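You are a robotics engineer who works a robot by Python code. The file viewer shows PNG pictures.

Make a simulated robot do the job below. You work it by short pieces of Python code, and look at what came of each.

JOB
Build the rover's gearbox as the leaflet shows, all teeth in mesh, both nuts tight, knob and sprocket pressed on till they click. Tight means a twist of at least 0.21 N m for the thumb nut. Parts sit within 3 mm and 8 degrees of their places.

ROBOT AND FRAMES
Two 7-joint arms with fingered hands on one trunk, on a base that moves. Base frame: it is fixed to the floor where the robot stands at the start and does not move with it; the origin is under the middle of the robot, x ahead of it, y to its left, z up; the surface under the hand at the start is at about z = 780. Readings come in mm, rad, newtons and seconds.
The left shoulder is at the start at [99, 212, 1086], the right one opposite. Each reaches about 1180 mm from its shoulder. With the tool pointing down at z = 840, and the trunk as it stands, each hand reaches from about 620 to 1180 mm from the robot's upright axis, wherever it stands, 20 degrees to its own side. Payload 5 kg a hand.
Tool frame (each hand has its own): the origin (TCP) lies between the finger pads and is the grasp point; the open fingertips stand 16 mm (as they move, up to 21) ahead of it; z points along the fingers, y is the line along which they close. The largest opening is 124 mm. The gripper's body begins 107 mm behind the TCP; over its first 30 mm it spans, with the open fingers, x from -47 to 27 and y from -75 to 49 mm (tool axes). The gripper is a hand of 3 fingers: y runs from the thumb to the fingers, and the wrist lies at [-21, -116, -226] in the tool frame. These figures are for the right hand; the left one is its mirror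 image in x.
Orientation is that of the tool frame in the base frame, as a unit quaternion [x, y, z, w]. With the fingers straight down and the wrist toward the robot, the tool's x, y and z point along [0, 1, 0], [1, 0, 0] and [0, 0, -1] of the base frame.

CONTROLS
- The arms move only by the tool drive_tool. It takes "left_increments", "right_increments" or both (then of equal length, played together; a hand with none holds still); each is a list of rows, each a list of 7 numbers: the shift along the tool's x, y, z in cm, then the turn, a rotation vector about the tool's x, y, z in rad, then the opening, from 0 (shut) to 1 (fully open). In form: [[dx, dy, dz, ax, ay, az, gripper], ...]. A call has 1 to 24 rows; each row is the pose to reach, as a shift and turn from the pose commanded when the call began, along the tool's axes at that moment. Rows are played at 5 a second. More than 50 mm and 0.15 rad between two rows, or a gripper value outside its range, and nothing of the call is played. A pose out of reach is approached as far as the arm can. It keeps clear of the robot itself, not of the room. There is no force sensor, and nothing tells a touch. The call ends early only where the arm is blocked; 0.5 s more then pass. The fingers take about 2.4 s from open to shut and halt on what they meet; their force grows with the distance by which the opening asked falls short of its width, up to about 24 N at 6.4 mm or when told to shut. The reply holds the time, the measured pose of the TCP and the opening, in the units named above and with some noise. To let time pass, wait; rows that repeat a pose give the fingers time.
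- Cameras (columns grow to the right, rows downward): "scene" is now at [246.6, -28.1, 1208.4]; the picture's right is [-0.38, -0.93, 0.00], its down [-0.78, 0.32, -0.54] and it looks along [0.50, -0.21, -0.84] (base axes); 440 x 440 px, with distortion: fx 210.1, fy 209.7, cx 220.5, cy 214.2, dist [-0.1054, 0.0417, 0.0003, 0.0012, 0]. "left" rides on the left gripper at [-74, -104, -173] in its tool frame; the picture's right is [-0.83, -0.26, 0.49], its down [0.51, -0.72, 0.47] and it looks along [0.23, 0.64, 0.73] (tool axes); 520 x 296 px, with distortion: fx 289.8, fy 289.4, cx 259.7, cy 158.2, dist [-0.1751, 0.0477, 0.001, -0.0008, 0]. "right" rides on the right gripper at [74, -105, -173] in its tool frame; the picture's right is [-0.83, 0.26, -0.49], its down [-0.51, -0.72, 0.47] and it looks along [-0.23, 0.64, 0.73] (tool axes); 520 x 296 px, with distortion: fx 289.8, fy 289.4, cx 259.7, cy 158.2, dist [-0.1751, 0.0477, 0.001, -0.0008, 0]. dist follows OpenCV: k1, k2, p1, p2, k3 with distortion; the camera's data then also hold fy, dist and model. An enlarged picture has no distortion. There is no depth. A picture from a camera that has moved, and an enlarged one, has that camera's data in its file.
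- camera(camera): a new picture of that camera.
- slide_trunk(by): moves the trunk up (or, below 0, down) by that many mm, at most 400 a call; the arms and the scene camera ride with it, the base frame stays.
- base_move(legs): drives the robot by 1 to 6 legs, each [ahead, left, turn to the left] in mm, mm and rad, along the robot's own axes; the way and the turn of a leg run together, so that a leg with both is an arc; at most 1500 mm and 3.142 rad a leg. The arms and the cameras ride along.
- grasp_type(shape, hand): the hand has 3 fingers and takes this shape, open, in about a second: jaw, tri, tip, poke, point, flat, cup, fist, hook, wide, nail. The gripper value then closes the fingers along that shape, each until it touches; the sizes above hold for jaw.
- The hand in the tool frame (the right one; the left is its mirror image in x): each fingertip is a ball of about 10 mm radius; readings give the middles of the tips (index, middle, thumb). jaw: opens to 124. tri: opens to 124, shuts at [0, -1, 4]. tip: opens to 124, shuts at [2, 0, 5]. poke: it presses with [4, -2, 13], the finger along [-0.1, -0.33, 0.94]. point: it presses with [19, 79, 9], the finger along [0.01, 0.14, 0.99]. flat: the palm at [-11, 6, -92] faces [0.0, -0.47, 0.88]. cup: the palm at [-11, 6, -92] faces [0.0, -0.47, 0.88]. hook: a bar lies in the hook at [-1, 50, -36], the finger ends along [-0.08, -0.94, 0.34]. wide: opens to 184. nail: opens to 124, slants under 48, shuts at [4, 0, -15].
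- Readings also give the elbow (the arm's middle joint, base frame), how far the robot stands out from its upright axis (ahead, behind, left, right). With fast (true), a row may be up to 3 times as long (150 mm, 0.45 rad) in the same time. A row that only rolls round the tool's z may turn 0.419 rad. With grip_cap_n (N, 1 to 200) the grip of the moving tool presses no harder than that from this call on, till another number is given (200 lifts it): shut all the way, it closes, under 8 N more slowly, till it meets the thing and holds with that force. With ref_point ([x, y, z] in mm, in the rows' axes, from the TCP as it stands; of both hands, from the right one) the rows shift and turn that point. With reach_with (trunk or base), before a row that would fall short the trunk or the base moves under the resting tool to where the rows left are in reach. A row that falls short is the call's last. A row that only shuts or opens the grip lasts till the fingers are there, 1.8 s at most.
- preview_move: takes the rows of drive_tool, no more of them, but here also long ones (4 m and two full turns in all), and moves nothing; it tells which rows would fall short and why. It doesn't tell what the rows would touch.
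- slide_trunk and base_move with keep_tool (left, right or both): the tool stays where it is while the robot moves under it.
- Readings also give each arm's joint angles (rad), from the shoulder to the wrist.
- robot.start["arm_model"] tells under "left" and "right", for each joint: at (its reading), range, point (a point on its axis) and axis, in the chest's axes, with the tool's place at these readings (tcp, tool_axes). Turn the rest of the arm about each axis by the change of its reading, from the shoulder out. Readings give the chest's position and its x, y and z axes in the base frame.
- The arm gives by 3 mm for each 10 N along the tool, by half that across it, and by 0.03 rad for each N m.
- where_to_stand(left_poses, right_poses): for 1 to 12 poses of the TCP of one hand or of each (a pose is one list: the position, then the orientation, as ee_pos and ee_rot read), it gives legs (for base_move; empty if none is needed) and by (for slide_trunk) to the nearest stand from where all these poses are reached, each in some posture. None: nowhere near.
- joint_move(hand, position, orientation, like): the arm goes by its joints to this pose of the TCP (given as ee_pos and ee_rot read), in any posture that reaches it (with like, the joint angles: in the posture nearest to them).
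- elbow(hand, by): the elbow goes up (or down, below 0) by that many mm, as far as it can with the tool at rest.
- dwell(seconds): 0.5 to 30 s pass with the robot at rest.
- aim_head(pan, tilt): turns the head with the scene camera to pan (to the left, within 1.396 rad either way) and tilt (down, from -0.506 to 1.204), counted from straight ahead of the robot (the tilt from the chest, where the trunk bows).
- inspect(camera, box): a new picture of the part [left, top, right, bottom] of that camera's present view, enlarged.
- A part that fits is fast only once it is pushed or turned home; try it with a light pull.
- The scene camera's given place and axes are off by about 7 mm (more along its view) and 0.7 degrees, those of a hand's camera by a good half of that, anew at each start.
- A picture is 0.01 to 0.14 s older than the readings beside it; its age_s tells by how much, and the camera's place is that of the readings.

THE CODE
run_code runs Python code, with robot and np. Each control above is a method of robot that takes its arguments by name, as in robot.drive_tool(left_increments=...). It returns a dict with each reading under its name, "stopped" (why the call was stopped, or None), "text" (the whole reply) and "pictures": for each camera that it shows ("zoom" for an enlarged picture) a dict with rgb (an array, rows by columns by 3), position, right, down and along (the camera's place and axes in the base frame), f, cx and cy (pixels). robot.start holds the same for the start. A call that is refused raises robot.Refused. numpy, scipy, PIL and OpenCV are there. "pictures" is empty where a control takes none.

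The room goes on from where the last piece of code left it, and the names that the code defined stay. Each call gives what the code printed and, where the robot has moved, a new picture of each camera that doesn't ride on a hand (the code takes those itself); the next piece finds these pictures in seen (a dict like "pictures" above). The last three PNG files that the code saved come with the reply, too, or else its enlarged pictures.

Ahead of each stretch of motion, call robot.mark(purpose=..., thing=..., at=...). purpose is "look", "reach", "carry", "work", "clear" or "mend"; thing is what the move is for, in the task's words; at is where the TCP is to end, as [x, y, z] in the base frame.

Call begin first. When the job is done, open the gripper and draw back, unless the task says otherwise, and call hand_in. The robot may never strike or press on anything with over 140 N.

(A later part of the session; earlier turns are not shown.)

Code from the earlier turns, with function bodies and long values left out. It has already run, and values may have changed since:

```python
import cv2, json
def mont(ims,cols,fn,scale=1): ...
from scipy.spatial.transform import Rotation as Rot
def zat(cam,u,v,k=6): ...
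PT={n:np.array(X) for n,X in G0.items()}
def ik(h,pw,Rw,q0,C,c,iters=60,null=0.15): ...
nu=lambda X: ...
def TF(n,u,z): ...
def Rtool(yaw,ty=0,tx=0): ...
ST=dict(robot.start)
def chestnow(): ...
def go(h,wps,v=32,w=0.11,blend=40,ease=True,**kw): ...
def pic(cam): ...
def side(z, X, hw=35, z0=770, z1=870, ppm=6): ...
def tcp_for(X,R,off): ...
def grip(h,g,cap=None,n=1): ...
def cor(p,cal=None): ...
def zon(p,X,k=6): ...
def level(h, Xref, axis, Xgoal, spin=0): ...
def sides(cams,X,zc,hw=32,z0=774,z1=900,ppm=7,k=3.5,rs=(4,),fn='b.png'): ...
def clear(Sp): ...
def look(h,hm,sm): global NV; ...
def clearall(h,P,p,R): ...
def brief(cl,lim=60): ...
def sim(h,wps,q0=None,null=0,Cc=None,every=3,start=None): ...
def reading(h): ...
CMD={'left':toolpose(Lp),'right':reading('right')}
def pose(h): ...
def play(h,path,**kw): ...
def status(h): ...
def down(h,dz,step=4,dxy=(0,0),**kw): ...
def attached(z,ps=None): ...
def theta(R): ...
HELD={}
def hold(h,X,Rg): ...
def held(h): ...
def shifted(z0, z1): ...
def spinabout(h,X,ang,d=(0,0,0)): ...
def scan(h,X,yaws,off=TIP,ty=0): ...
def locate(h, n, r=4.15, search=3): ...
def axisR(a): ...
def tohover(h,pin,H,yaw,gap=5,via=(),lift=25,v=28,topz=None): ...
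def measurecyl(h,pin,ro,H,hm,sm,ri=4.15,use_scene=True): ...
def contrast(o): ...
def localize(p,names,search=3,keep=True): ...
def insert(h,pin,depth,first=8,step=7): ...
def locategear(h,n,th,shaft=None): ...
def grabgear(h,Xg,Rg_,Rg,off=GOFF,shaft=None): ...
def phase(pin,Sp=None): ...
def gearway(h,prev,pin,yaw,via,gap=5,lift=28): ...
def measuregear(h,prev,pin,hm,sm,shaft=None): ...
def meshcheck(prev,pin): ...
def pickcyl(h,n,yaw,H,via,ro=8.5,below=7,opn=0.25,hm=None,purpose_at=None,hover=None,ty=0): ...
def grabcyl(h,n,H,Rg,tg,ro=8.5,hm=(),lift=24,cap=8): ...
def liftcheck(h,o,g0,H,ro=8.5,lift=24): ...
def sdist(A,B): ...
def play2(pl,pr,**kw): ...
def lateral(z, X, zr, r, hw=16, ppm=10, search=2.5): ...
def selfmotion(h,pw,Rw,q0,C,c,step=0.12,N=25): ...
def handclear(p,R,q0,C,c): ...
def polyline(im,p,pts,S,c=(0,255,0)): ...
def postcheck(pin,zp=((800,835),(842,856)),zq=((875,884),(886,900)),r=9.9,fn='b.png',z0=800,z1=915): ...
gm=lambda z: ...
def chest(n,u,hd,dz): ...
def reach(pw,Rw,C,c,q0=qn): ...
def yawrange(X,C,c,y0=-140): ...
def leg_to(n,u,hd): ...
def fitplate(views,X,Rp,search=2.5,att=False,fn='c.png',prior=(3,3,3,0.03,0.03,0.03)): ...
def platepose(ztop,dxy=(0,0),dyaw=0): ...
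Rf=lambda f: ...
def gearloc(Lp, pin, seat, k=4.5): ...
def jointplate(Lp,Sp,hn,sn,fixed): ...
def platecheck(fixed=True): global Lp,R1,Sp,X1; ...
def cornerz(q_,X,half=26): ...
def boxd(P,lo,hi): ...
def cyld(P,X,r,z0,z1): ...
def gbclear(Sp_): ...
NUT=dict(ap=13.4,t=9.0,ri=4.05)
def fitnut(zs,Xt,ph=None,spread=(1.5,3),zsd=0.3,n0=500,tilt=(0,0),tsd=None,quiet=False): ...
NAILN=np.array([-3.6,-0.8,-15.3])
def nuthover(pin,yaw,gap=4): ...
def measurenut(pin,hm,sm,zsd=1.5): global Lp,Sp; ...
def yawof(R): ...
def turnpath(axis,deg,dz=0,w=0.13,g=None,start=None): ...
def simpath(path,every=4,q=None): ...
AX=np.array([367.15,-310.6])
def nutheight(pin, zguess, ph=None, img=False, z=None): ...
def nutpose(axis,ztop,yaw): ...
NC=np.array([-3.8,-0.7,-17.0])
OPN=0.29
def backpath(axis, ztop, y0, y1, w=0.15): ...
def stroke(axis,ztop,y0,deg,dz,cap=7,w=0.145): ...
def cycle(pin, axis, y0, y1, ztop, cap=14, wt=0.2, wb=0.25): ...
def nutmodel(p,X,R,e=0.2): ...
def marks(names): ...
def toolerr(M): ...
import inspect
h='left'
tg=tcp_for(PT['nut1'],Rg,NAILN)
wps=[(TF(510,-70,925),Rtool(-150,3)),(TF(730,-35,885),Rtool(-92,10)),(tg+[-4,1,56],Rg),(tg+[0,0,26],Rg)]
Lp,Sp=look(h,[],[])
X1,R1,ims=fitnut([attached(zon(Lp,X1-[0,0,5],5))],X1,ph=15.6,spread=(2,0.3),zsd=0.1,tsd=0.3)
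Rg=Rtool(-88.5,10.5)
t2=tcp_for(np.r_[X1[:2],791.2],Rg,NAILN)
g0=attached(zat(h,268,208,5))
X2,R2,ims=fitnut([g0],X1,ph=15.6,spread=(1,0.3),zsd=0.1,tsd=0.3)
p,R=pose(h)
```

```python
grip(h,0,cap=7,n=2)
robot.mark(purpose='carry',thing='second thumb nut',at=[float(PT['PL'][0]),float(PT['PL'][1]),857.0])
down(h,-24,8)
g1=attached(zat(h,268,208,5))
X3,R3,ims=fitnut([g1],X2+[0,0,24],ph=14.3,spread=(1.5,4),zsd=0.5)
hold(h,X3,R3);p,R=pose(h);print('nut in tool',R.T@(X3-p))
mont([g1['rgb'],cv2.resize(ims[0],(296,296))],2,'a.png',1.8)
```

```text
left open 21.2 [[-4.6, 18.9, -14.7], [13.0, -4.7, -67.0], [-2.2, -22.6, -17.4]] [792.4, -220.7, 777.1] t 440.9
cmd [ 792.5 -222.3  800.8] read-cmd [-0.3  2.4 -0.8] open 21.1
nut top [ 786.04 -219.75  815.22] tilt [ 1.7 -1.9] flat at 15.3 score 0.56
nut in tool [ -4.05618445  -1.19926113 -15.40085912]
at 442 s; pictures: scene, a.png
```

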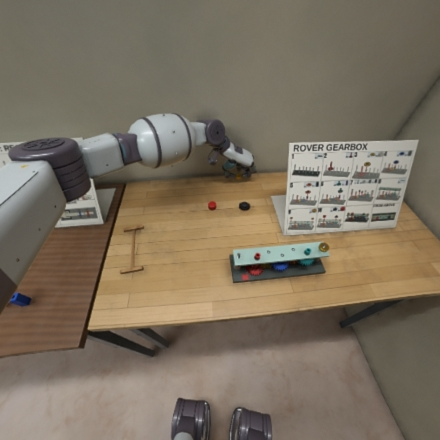

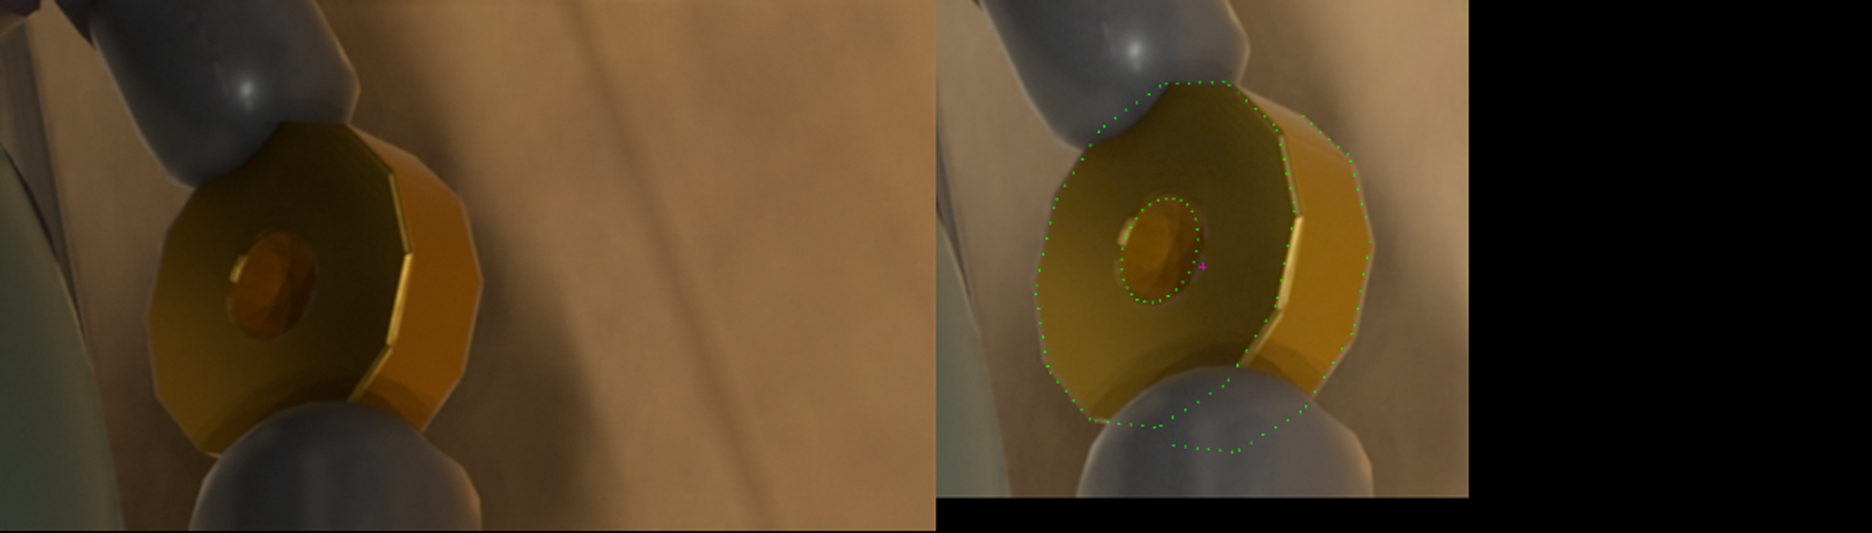

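```python
C,c=chestnow()
KN=np.array([[-5,65,-45],[-4,48,-20],[0,-56,-22],[-4.3,27.7,-14.9],[-3.1,-28.9,-17.2],[-4,38,-17],[-1.5,-42,-19]],float)
q=np.array(ST[h+'_joint angles'])
for yaw in list(range(-90,-271,-15))+[-60,-30,0,30,60]:
    p_,R_=nutpose(PT['PL'],867,yaw)
    if yaw==-60: q=np.array(ST[h+'_joint angles'])
    q,e,m,P=ik(h,p_,R_,q,C,c,iters=80,null=0)
    K=np.c_[KN@R_.T+p_,np.full(len(KN),11)]
    print(yaw,'err %.0f marg %.2f'%(e,m),q.round(2),nu(P[3]),brief(clearall(h,P,p_,R_)),'shaft %.0f'%gbclear(K)['tP1'].min())
```

```text
-90 err 0 marg 0.25 [ 1.9   0.85 -1.76  2.27  1.19 -0.76  0.16] [ 465.  572. 1162.] {'cam': (57, 0)} shaft -11
-105 err 0 marg 0.32 [ 1.96  0.82 -1.81  2.19  1.5  -0.73 -0.29] [ 475.  558. 1179.] {'cam': (57, 0)} shaft -11
-120 err 0 marg 0.39 [ 1.96  0.77 -1.8   2.12  1.75 -0.81 -0.69] [ 485.  540. 1180.] {'cam': (57, 0)} shaft 0
-135 err 0 marg 0.47 [ 1.95  0.72 -1.77  2.05  1.91 -0.95 -1.  ] [ 496.  517. 1174.] {'cam': (52, 0)} shaft 12
-150 err 0 marg 0.53 [ 1.94  0.66 -1.75  1.98  2.   -1.1  -1.25] [ 507.  490. 1170.] {'cam': (40, 0)} shaft 22
-165 err 0 marg 0.58 [ 1.94  0.59 -1.75  1.93  2.04 -1.25 -1.46] [ 517.  461. 1168.] {'cam': (27, 0)} shaft 29
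-180 err 0 marg 0.62 [ 1.95  0.53 -1.75  1.89  2.05 -1.39 -1.65] [ 525.  431. 1169.] {'cam': (21, 0)} shaft 36
-195 err 0 marg 0.49 [ 1.96  0.47 -1.76  1.87  2.04 -1.52 -1.83] [ 531.  401. 1172.] {'cam': (23, 0)} shaft 36
-210 err 0 marg 0.38 [ 1.97  0.41 -1.78  1.86  2.01 -1.63 -2.01] [ 536.  375. 1176.] {'cam': (31, 0)} shaft 29
-225 err 0 marg 0.29 [ 1.99  0.36 -1.8   1.88  1.95 -1.72 -2.18] [ 538.  352. 1181.] {'cam': (43, 0)} shaft 22
-240 err 0 marg 0.21 [ 2.    0.32 -1.83  1.91  1.87 -1.8  -2.36] [ 540.  333. 1187.] {'cam': (51, 0)} shaft 11
-255 err 0 marg 0.15 [ 2.02  0.29 -1.85  1.95  1.78 -1.85 -2.54] [ 540.  318. 1195.] {'cam': (57, 0)} shaft 0
-270 err 0 marg 0.12 [ 2.04  0.27 -1.88  2.01  1.67 -1.89 -2.72] [ 541.  309. 1203.] {'cam': (57, 0)} shaft -9
-60 err 0 marg 0.12 [ 1.79  0.84 -1.69  2.39  0.71 -1.04  0.91] [ 459.  570. 1127.] {'cam': (57, 0)} shaft 13
-30 err 0 marg 0.07 [ 1.69  0.73 -1.62  2.44  0.52 -1.5   1.44] [ 471.  525. 1082.] {'cam': (57, 0)} shaft 29
0 err 0 marg 0.05 [ 1.6   0.56 -1.56  2.41  0.51 -1.95  1.87] [ 481.  455. 1035.] {'cam': (57, 0)} shaft 36
30 err 0 marg 0.00 [ 1.92  0.39 -1.83  2.3   0.97 -2.01  2.65] [ 534.  365. 1152.] {'cam': (57, 0)} shaft 22
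60 err 48 marg 0.00 [ 1.94  0.31 -1.81  2.15  1.32 -2.01  3.  ] [ 537.  328. 1161.] {'cam': (58, 0)} shaft 3
at 442 s; pictures: none, as the robot has not moved
```

```python
ph_,Rh_=nuthover('PL',-125,gap=5)
p,R=pose(h)
wps=[(p+[-12,3,45],R),(TF(700,-10,905),R),(ph_+[12,-3,42],Rh_),(ph_+[0,0,16],Rh_),(ph_,Rh_)]
q=sim(h,wps,every=4)
go(h,wps,v=32,w=0.1,blend=30)
X1,R1=measurenut('PL',['redA','tealA','PR'],['redA','tealA','PR'])
```

```text
0 [818. -41. 814.] err 0 marg 0.89 [ 1.83  0.49 -1.58  1.22  1.72 -0.77 -0.78] E [ 522.  412. 1125.] {'wall': (19, 9), 'cam': (57, 0)}
4 [734. -19. 887.] err 0 marg 0.92 [ 1.95  0.65 -1.64  1.59  1.59 -0.78 -0.49] E [ 509.  485. 1176.] {'cam': (57, 0)}
8 [619.  -2. 910.] err 0 marg 0.63 [ 1.97  0.77 -1.64  1.89  1.59 -0.79 -0.52] E [ 487.  539. 1186.] {'cam': (57, 0)}
12 [500.  11. 916.] err 0 marg 0.40 [ 1.95  0.84 -1.64  2.12  1.66 -0.82 -0.7 ] E [ 471.  567. 1184.] {'cam': (57, 0)}
16 [432.  17. 877.] err 0 marg 0.29 [ 1.89  0.85 -1.69  2.22  1.59 -0.78 -0.76] E [ 466.  571. 1162.] {'cam': (57, 0)}
min {'leaf': 81, 'leaf2': 195, 'wall': 19, 'side': 588, 'low': 172, 'cam': 57} margin 0.29 err 0.0
left cmd [424.9 -79.2 877.4] read-cmd [-0.9  2.  -0.4] nu [431.9  16.9] yaw -125.0 tilt [12.45  1.51] open 21.7 q [ 1.878  0.85  -1.677  2.22   1.592 -0.787 -0.756] E [ 464.  572. 1158.] {'cam': (56, 0)} t 445.8
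l90 delta [-0.56  0.73 -0.15 -2.17 -1.92 -0.53] {'PR': 0.05} dropped ['redA', 'tealA']
s90 delta [-0.04  0.03  0.01 -0.03 -0.06  0.02] {'tealA': 0.03} dropped ['redA', 'PR']
sync [ 0.81  0.74 -0.99] [0.02 0.05 0.51]
nut top [421.38 -71.85 890.58] tilt [-2.1  1.5] flat at 10.3 score 0.428
moved in hand [-0.59  0.19  0.07] foot off post [0.69 0.53 4.41]
at 446 s; pictures: scene, c.png, a.png, b.png
```

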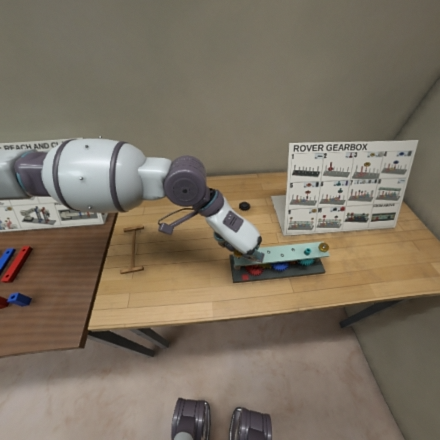

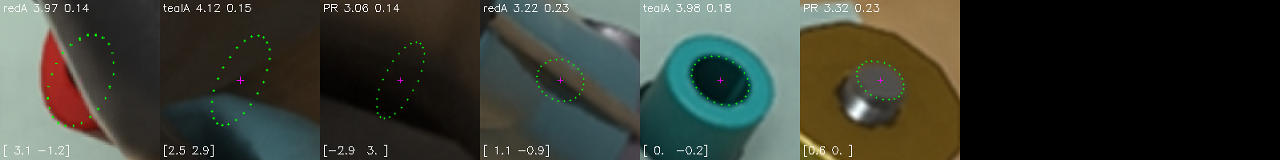

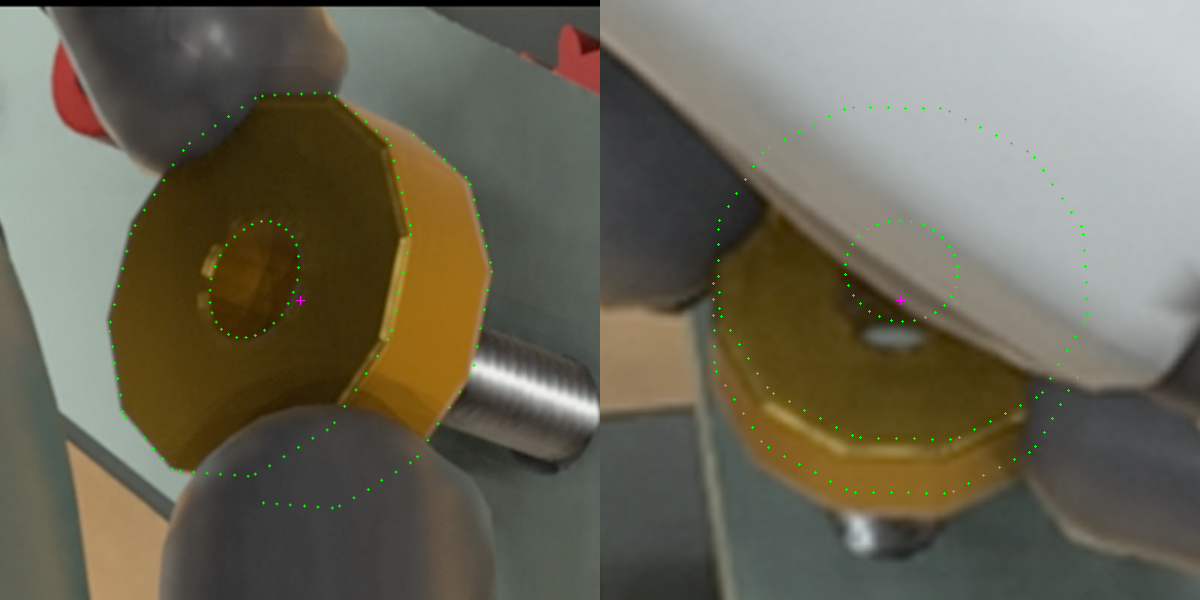

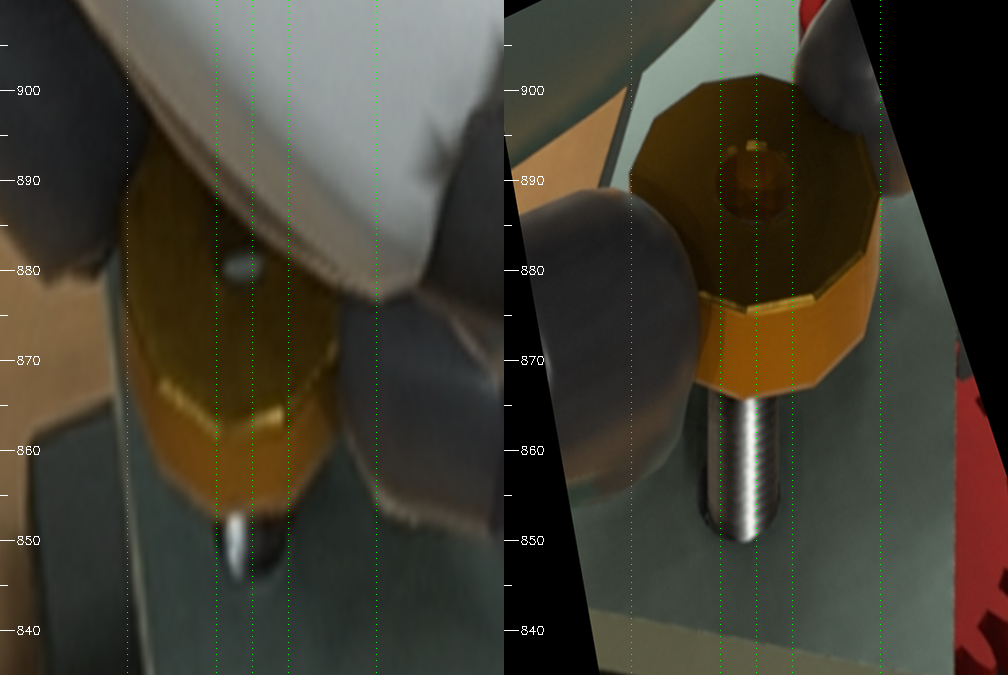

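```python
CMD[h]=(ph_.copy(),Rh_.copy())
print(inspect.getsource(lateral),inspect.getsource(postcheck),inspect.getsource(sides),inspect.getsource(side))
La=attached(pic(h));Xh=np.r_[PT['PL'][:2],891.5]
zl=attached(zon(La,Xh-[0,0,12],4))
X1,R1,ims=fitnut([attached(zon(La,Xh-[0,0,5],5))],Xh,ph=10,spread=(1.5,3),zsd=0.5);hold(h,X1,R1);p,R=pose(h);print(R.T@(X1-p))
zs=zon(Sp,Xh-[0,0,10],6)
for z in (zl,zs):
    d=Xh-cor(z)['position'];print(z['cam'],'azimuth',np.degrees(np.arctan2(d[1],d[0])),'elev',np.degrees(np.arctan2(-d[2],np.hypot(*d[:2]))),np.linalg.norm(d))
sides([Sp,La],PT['PL'],870,hw=28,z0=835,z1=910,ppm=11,k=5,rs=(4,13.8),fn='b.png')
```

```text
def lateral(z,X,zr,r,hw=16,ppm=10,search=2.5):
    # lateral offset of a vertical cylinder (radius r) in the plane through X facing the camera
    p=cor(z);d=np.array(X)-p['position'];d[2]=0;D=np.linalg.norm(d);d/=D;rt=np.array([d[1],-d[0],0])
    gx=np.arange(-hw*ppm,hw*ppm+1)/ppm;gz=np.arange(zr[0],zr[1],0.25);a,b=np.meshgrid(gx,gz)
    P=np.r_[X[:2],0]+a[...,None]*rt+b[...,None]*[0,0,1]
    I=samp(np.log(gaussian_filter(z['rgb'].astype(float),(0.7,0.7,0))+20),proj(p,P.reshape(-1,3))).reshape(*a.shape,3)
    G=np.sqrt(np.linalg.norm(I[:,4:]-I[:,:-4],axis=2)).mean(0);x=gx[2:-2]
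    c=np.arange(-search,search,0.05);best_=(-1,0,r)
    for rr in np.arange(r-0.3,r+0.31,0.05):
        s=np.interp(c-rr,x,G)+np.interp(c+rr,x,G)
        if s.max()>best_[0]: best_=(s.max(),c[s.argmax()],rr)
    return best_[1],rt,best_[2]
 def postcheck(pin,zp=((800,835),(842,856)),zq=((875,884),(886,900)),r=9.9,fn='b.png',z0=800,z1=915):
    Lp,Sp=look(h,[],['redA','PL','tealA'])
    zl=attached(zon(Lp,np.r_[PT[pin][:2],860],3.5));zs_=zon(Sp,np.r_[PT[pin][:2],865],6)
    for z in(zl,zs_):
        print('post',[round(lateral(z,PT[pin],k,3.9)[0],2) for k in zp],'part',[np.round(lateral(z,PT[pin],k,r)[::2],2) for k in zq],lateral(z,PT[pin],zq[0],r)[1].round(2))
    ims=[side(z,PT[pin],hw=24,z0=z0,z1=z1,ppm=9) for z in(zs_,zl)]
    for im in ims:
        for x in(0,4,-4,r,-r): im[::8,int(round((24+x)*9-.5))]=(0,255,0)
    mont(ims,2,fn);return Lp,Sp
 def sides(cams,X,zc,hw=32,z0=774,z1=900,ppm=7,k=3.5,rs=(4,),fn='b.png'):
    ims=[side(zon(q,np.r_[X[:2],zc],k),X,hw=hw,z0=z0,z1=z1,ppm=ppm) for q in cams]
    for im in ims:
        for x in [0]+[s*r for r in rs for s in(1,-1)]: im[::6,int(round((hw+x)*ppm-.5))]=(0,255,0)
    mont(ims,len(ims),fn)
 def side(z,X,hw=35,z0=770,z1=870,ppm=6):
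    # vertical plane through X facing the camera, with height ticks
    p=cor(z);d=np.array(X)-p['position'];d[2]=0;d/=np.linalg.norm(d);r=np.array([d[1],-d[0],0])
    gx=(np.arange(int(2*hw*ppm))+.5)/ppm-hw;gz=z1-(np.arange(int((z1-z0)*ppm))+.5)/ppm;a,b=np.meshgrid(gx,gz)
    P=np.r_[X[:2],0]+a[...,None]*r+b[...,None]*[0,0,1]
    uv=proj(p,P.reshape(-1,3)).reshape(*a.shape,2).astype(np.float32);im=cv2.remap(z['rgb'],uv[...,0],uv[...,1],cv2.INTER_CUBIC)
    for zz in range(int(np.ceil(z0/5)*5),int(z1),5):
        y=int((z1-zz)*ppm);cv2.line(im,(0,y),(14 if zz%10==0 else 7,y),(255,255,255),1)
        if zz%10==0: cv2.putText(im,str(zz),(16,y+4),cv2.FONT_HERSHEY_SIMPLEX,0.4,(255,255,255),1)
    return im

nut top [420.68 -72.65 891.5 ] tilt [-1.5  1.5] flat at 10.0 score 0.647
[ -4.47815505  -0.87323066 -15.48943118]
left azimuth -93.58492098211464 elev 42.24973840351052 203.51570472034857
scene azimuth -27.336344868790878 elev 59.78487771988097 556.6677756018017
at 446 s; pictures: b.png
```

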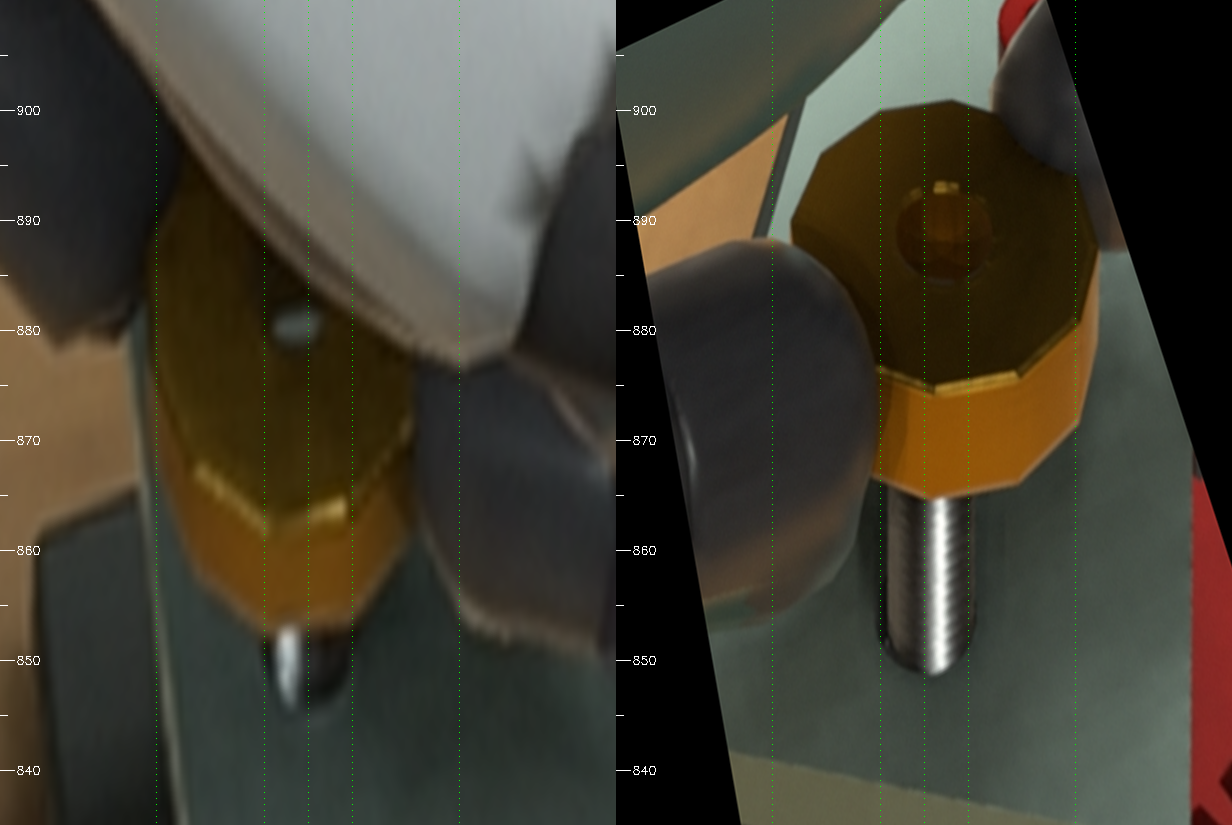

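```python
def relnut(pin,zn,zpost=((853,861),(847,852)),show=True):
    global Sp
    La=attached(pic(h));_,Sp=look(h,[],['tealA']);Xh=np.r_[PT[pin][:2],zn];X,Rn_=held(h)
    zl=attached(zon(La,Xh-[0,0,14],4));zs=zon(Sp,Xh-[0,0,12],6)
    X1,R1,ims=fitnut([attached(zon(La,X-[0,0,5],5))],X,ph=np.degrees(theta(Rn_)),tilt=np.degrees(Rn_[:2,2]),spread=(1.0,2),zsd=0.3);hold(h,X1,R1)
    Xs,Rs,ims2=fitnut([zs],Xh,ph=np.degrees(theta(R1)),tilt=np.degrees(R1[:2,2]),tsd=0.5,spread=(2,0.3),zsd=0.2)
    a,rt,r_=lateral(zl,PT[pin],zpost[0],3.9);b,rs,r2=lateral(zs,PT[pin],zpost[1],3.9)
    f1=(X1-R1[:,2]*14.1-PT[pin])@rt-a;f2=(Xs-R1[:,2]*14.1-PT[pin])@rs
    print('hand: post',round(a,2),round(r_,2),'foot off',f1.round(2),rt.round(2),'| scene: post',round(b,2),round(r2,2),'foot off model post',f2.round(2),rs.round(2))
    d=np.linalg.solve(np.array([rt[:2],rs[:2]]),[f1,f2]);print('foot off',d.round(2),'read-cmd',(reading(h)[0]-pose(h)[0]).round(1))
    ims=[side(z,PT[pin],hw=22,z0=840,z1=905,ppm=13) for z in(zs,zl)]
    for im in ims:
        for x in(0,4,-4,13.8,-13.8): im[::8,int(round((22+x)*13-.5))]=(0,255,0)
    mont(ims,2,'b.png');mont(ims2,1,'a.png');return d,X1,R1
d,X1,R1=relnut('PL',891.2)
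```

```text
s91 delta [-0.05  0.04  0.01 -0.04 -0.06  0.03] {'tealA': 0.03} dropped []
nut top [420.68 -72.62 891.53] tilt [-1.7  1.4] flat at 9.8 score 0.656
nut top [419.43 -70.42 891.19] tilt [-1.7  1.4] flat at 8.0 score 0.267
hand: post -2.4 3.6 foot off 2.5 [-1.    0.06  0.  ] | scene: post 0.7 3.6 foot off model post -1.13 [-0.46 -0.89  0.  ]
foot off [-2.35  2.48] read-cmd [-0.9  2.  -0.4]
at 446 s; pictures: c.png, b.png, a.png
```

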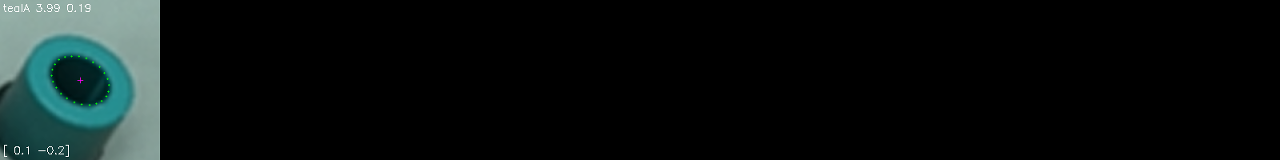

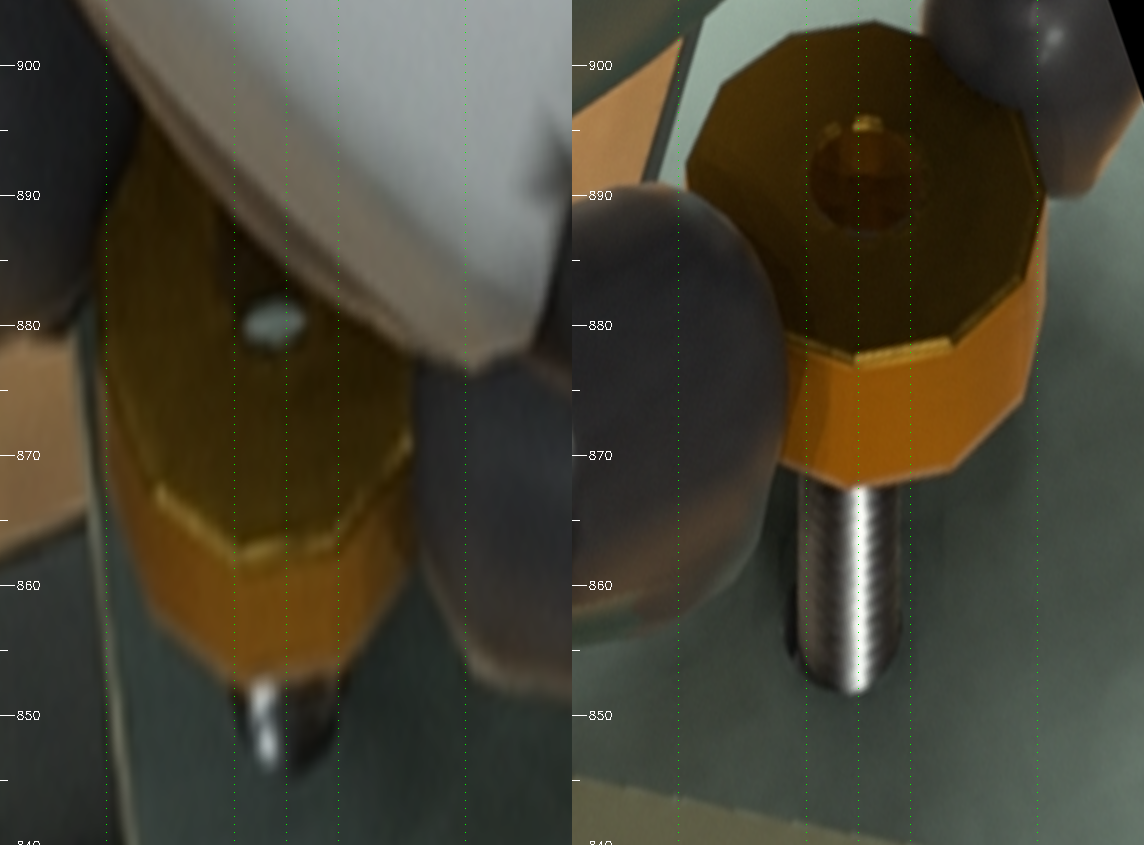

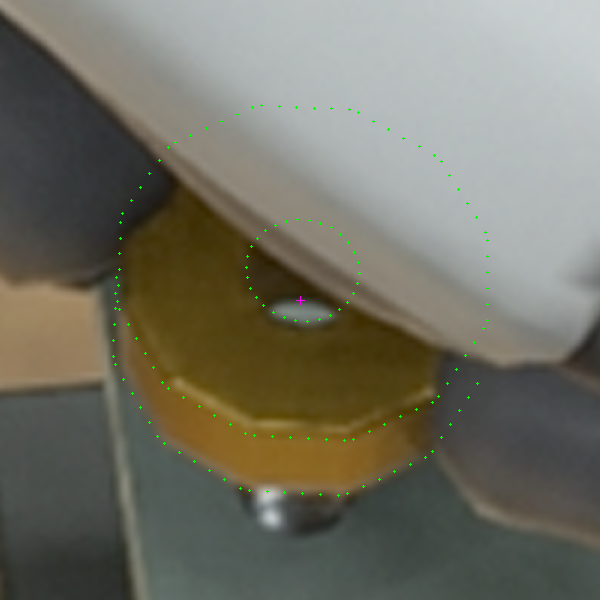

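```python
foot=X1-R1[:,2]*14.1;a=np.array([R1[0,2]*0.75,R1[1,2]*0.75,1.0])
p2,R2=level(h,foot,a,foot+[0.7,-2.0,-2.6])
go(h,[(p2,R2)],v=2.5)
d,X1,R1=relnut('PL',888.6)
```

```text
left cmd [425.6 -81.2 874.6] read-cmd [ 0.7  1.3 -0.6] nu [433.1  15.1] yaw -125.0 tilt [10.85  1.73] open 21.7 q [ 1.881  0.836 -1.686  2.197  1.623 -0.791 -0.77 ] E [ 467.  567. 1162.] {'cam': (57, 0)} t 446.7
s92 delta [-0.03 -0.    0.01  0.   -0.04  0.01] {'tealA': 0.02} dropped []
nut top [421.71 -74.88 888.96] tilt [-0.3  0.4] flat at 9.9 score 0.659
nut top [421.47 -73.85 888.6 ] tilt [-0.3  0.4] flat at 8.8 score 0.31
hand: post -1.6 3.6 foot off 0.81 [-1.    0.09  0.  ] | scene: post 0.5 3.6 foot off model post 0.92 [-0.46 -0.89  0.  ]
foot off [-0.87 -0.58] read-cmd [ 0.7  1.3 -0.6]
at 447 s; pictures: scene, c.png, b.png, a.png
```

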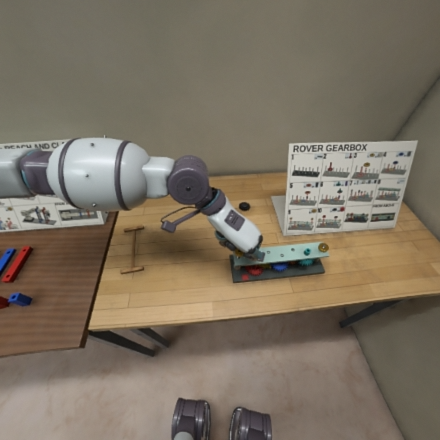

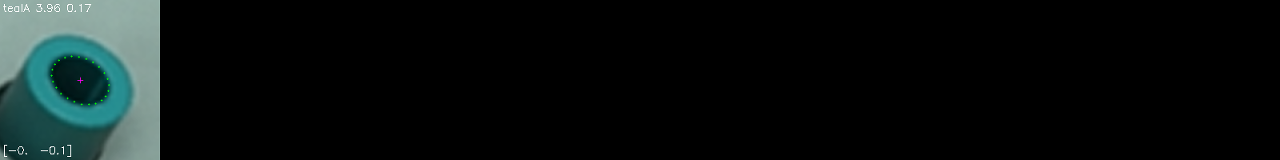

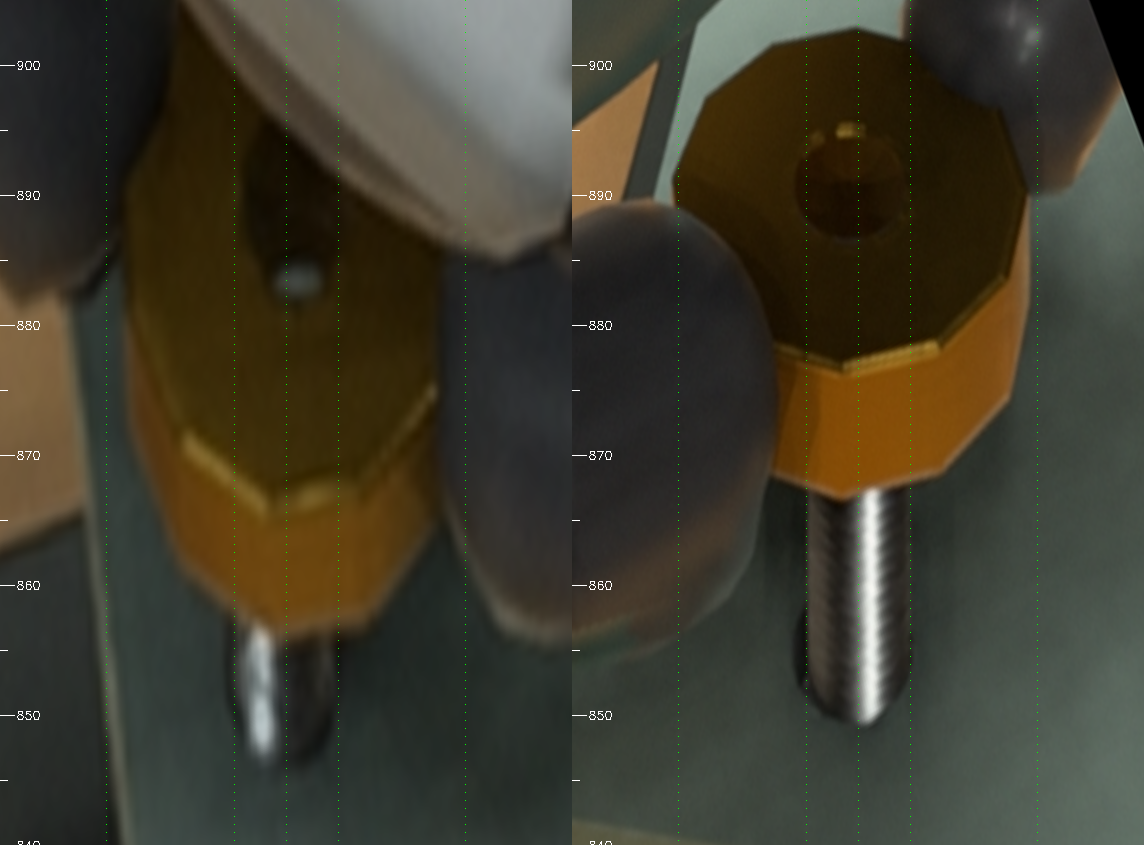

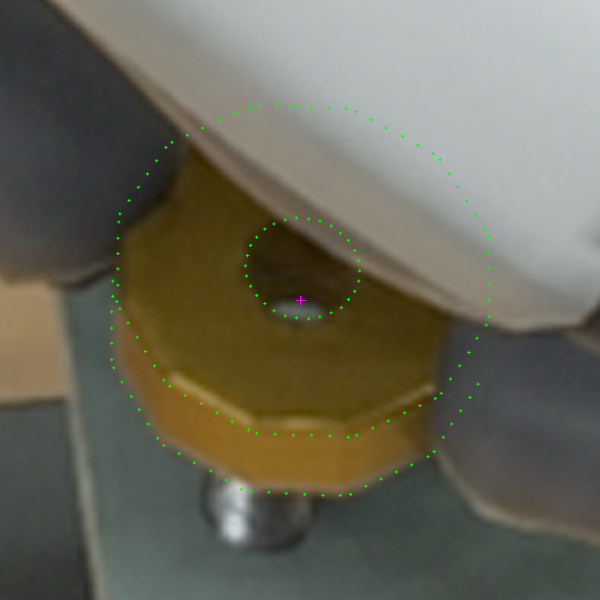

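```python
p,R=pose(h)
go(h,[(p+[-0.55,1.25,-0.9],R)],v=2.5)
d,X1,R1=relnut('PL',887.6)
```

```text
left cmd [425.1 -80.  873.7] read-cmd [-0.9  1.1 -0.2] nu [432.2  16.2] yaw -125.0 tilt [10.85  1.73] open 21.7 q [ 1.878  0.84  -1.688  2.201  1.62  -0.791 -0.77 ] E [ 466.  568. 1161.] {'cam': (55, 0)} t 447.2
s93 delta [-0.02  0.02  0.   -0.02 -0.02  0.01] {'tealA': 0.02} dropped []
nut top [421.16 -73.64 888.06] tilt [-0.5  0.5] flat at 10.0 score 0.663
nut top [421.04 -72.58 887.6 ] tilt [-0.5  0.5] flat at 6.6 score 0.314
hand: post -0.0 3.8 foot off -0.16 [-1.    0.09  0.  ] | scene: post 0.6 3.6 foot off model post -0.03 [-0.46 -0.89  0.  ]
foot off [ 0.15 -0.05] read-cmd [-0.9  1.1 -0.2]
at 447 s; pictures: scene, c.png, b.png, a.png
```

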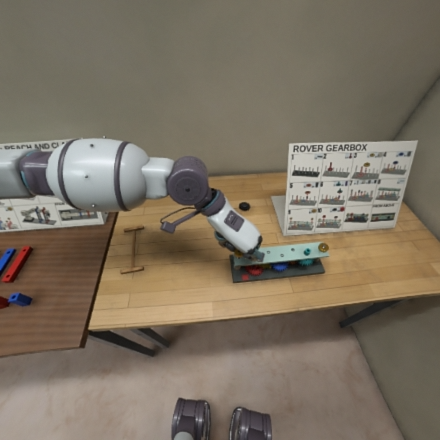

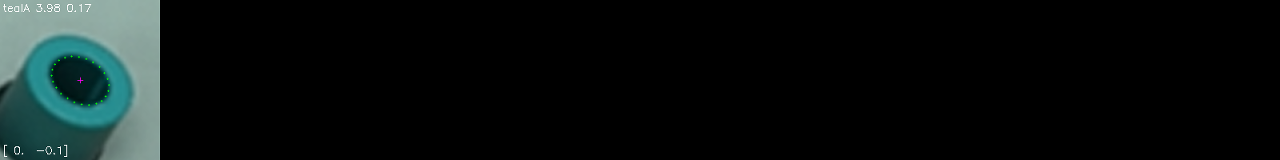

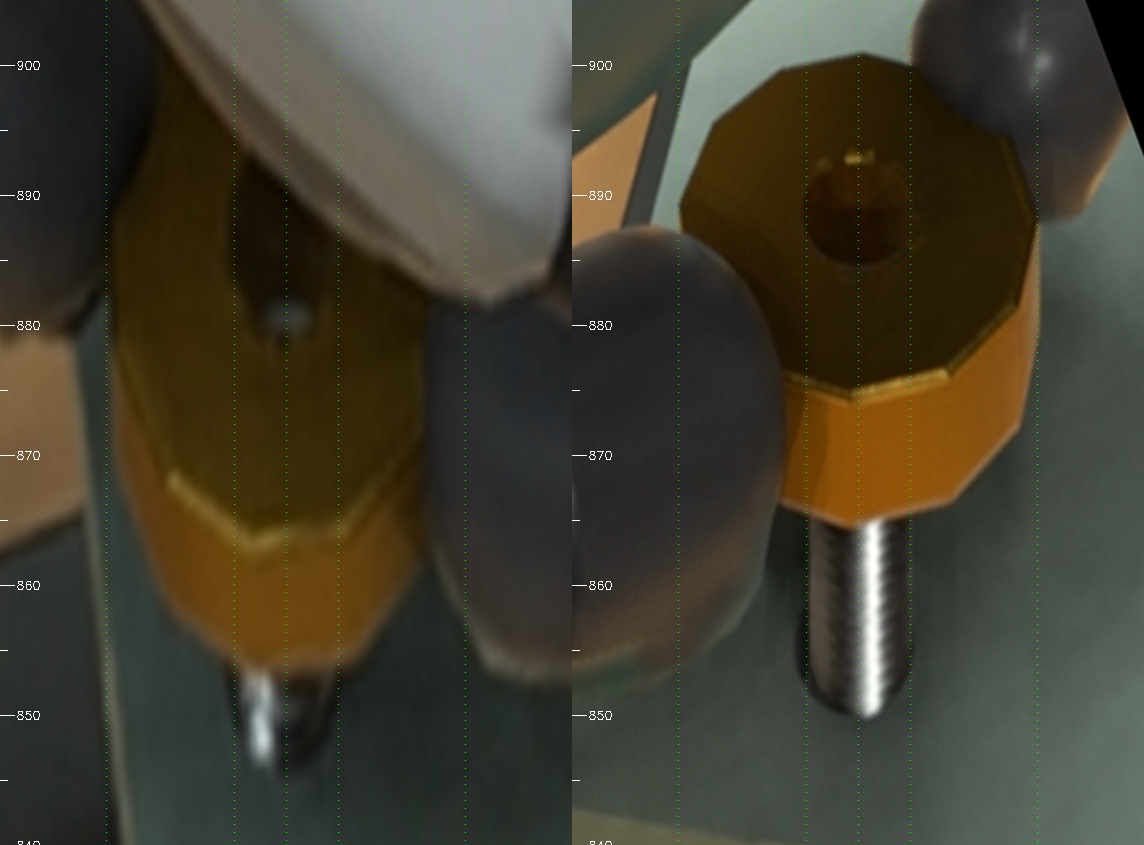

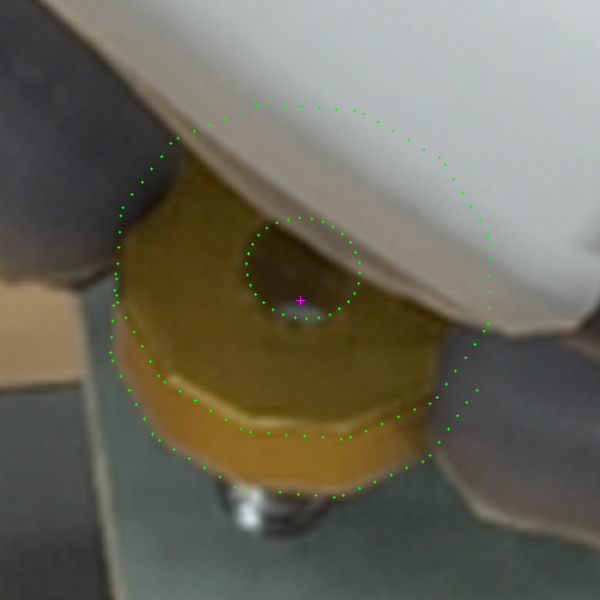

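```python
p,R=pose(h)
go(h,[(p+[0,0,-15.2],R)],v=2.6)
X,Rn_=held(h)
g1=attached(zat(h,268,208,5))
X1,R1,ims=fitnut([g1],X,ph=10,spread=(1.0,2),zsd=0.3);p,R=pose(h);print('in tool',R.T@(X1-p),HELD[h][0])
_,Sp=look(h,[],['tealA'])
zs=zon(Sp,np.r_[PT['PL'][:2],868],6)
mont([g1['rgb']],1,'a.png',2.0)
sides([Sp],PT['PL'],868,hw=25,z0=835,z1=900,ppm=10,k=6,rs=(4,13.8),fn='b.png')
```

```text
left cmd [425.1 -80.  858.5] read-cmd [-0.1  0.5 -0.6] nu [432.2  16.2] yaw -125.0 tilt [10.85  1.73] open 21.7 q [ 1.855  0.836 -1.696  2.189  1.599 -0.778 -0.777] E [ 465.  567. 1153.] {'cam': (56, 0)} t 449.2
nut top [420.94 -73.23 872.83] tilt [-0.7 -0.9] flat at 9.5 score 0.691
in tool [ -4.91028636  -1.01364573 -15.59274839] [ -4.46672254  -0.9021982  -15.53707869]
s94 delta [-0.01  0.06 -0.01 -0.07 -0.01  0.03] {'tealA': 0.03} dropped []
at 449 s; pictures: scene, c.png, a.png, b.png
```

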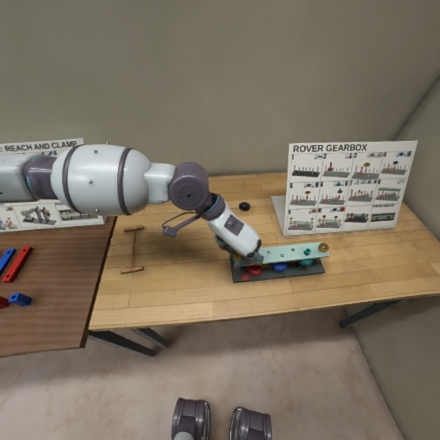

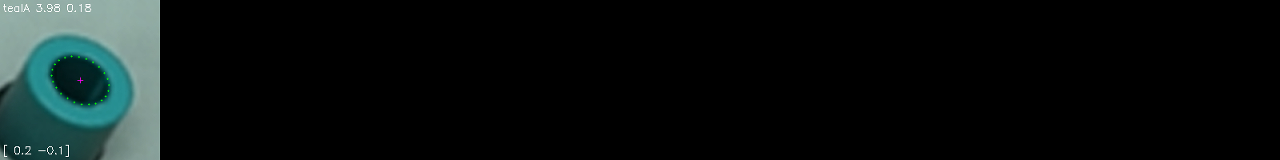

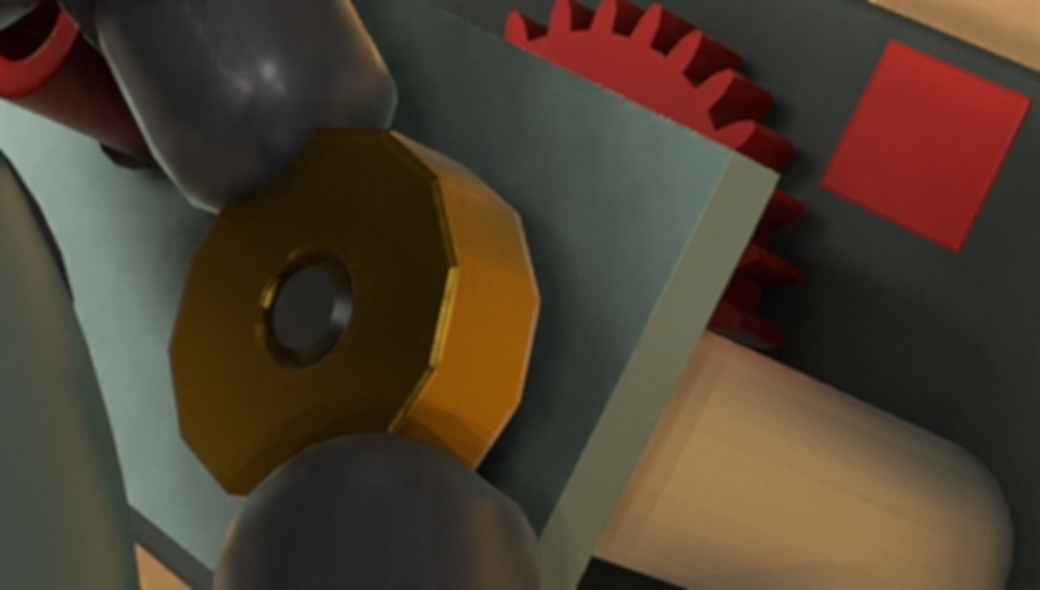

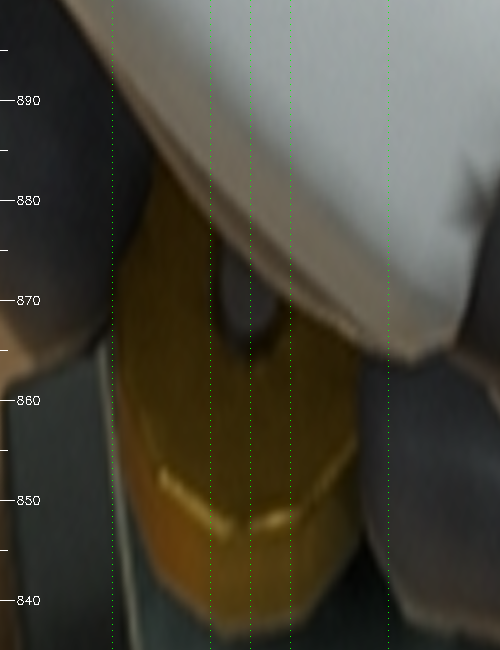

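```python
AXL=np.array([421.1,-73.2]);print(AX,PT['PR'])
p,R=pose(h)
path=turnpath(AXL,-119,dz=-0.5,w=0.16,g=0,start=(p-[0,0,1.9],R))
q=simpath(path,every=3)
for pp,RR,g in path[::3]:
    K=np.c_[KN@RR.T+pp,np.full(len(KN),11)];print(round(yawof(RR)),{k:round(v.min()) for k,v in gbclear(K).items() if k in('plate','tP1')})
```

```text
[ 367.15 -310.6 ] [ 367.30118448 -311.00716677  872.08480653]
0 yaw -129 err 0 marg 0.35 [ 1.85  0.82 -1.69  2.16  1.67 -0.81 -0.88] E [ 468.  561. 1151.] {'cam': (57, 0)}
3 yaw -154 err 0 marg 0.48 [ 1.85  0.73 -1.66  2.04  1.95 -1.06 -1.41] E [ 487.  523. 1144.] {'cam': (46, 0)}
6 yaw 180 err 0 marg 0.58 [ 1.86  0.62 -1.65  1.93  2.05 -1.33 -1.78] E [ 507.  472. 1142.] {'cam': (34, 0)}
9 yaw 154 err 0 marg 0.43 [ 1.88  0.5  -1.68  1.86  2.05 -1.58 -2.09] E [ 523.  419. 1146.] {'cam': (41, 0)}
12 yaw 128 err 0 marg 0.23 [ 1.91  0.4  -1.72  1.85  1.98 -1.78 -2.39] E [ 532.  372. 1154.] {'cam': (53, 0)}
14 yaw 116 err 0 marg 0.15 [ 1.92  0.37 -1.74  1.86  1.92 -1.85 -2.54] E [ 534.  353. 1159.] {'cam': (57, 0)}
-129 {'plate': 7, 'tP1': 7}
-154 {'plate': 7, 'tP1': 23}
180 {'plate': 8, 'tP1': 35}
154 {'plate': 7, 'tP1': 30}
128 {'plate': 8, 'tP1': 16}
at 449 s; pictures: none, as the robot has not moved
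```

```python
robot.mark(purpose='work',thing='second thumb nut',at=[float(AXL[0]),float(AXL[1]),853.0])
p,R=pose(h)
fw=[(p-[0,0,1.0],R,0),(p-[0,0,1.9],R,0)]+turnpath(AXL,-119,dz=-0.5,w=0.13,g=0,start=(p-[0,0,1.9],R))
play(h,fw,grip_cap_n=12);status(h)
z_,f_,A_,im0=nutheight('PL',872.0)
p,R=pose(h);pa,Ra=nutpose(AXL,871.9,-244);dp=p-pa;dr=Rot.from_matrix(R@Ra.T).as_rotvec()
base=turnpath(AXL,244-126.5,w=0.135,g=OPN,start=(pa,Ra));bk=[]
for i,(pp,RR,g) in enumerate(base):
    k=max(0,1-(i+1)/9);Q=RR@Ra.T;bk.append((pp+Q@dp*k,Rot.from_rotvec(Q@dr*k).as_matrix()@RR,g))
print(dp,np.degrees(dr),max(Rot.from_matrix(b[1]@a[1].T).magnitude() for a,b in zip(bk[:-1],bk[1:])))
mont([im0,zat(h,268,208,5)['rgb']],2,'a.png')
```

```text
left cmd [413.2 -73.4 856.1] read-cmd [-0.8  1.4  0.6] nu [419.2  20. ] yaw 116.0 tilt [10.85  1.73] open 19.8 q [ 1.972  0.361 -1.792  1.862  1.953 -1.806 -2.559] E [ 536.  351. 1179.] {'cam': (56, 0)} t 453.6
nut top z 871.80 flat 6.7 score 0.65 | post seen at [-1.03 -0.53] rms 0.11
[-3.9917565  -0.02650775  1.18442515] [-0.81970726 11.01936146  0.18342208] 0.13048230950999876
at 454 s; pictures: scene, a.png
```

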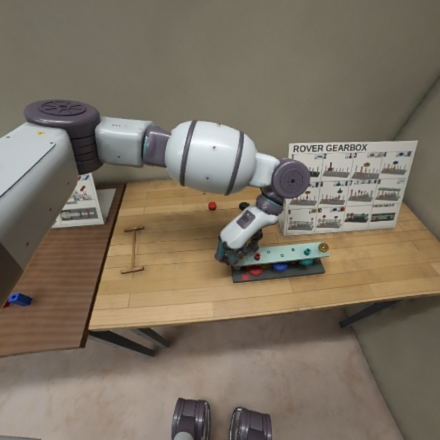

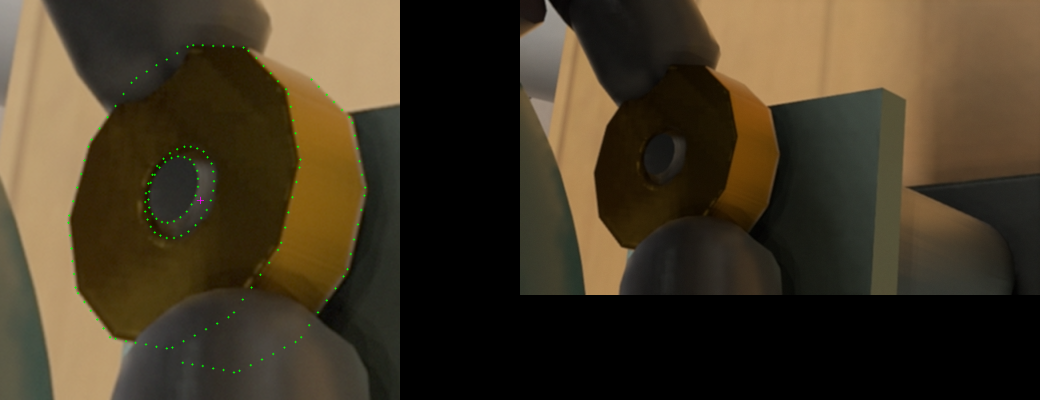

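```python
p,R=pose(h)
play(h,[(p,R,OPN)]+bk);status(h)
z_,f_,A_,im0=nutheight('PL',871.8)
p,R=pose(h);print('post tip in tool',(R.T@(A_-p)).round(2),NC)
mont([im0,zat(h,268,208,5)['rgb']],2,'a.png')
```

```text
left cmd [423.  -76.5 854.9] read-cmd [-1.4  0.4  0.9] nu [429.5  19.1] yaw -126.5 tilt [0. 0.] open 36.4 q [ 1.986  0.75  -1.826  2.091  1.852 -0.834 -0.841] E [ 491.  530. 1190.] {'cam': (55, 0)} t 458.5
nut top z 871.22 flat 5.8 score 0.79 | post seen at [-0.15 -0.64] rms 0.17
post tip in tool [ -3.69  -0.54 -17.5 ] [ -3.8  -0.7 -17. ]
at 458 s; pictures: scene, a.png
```

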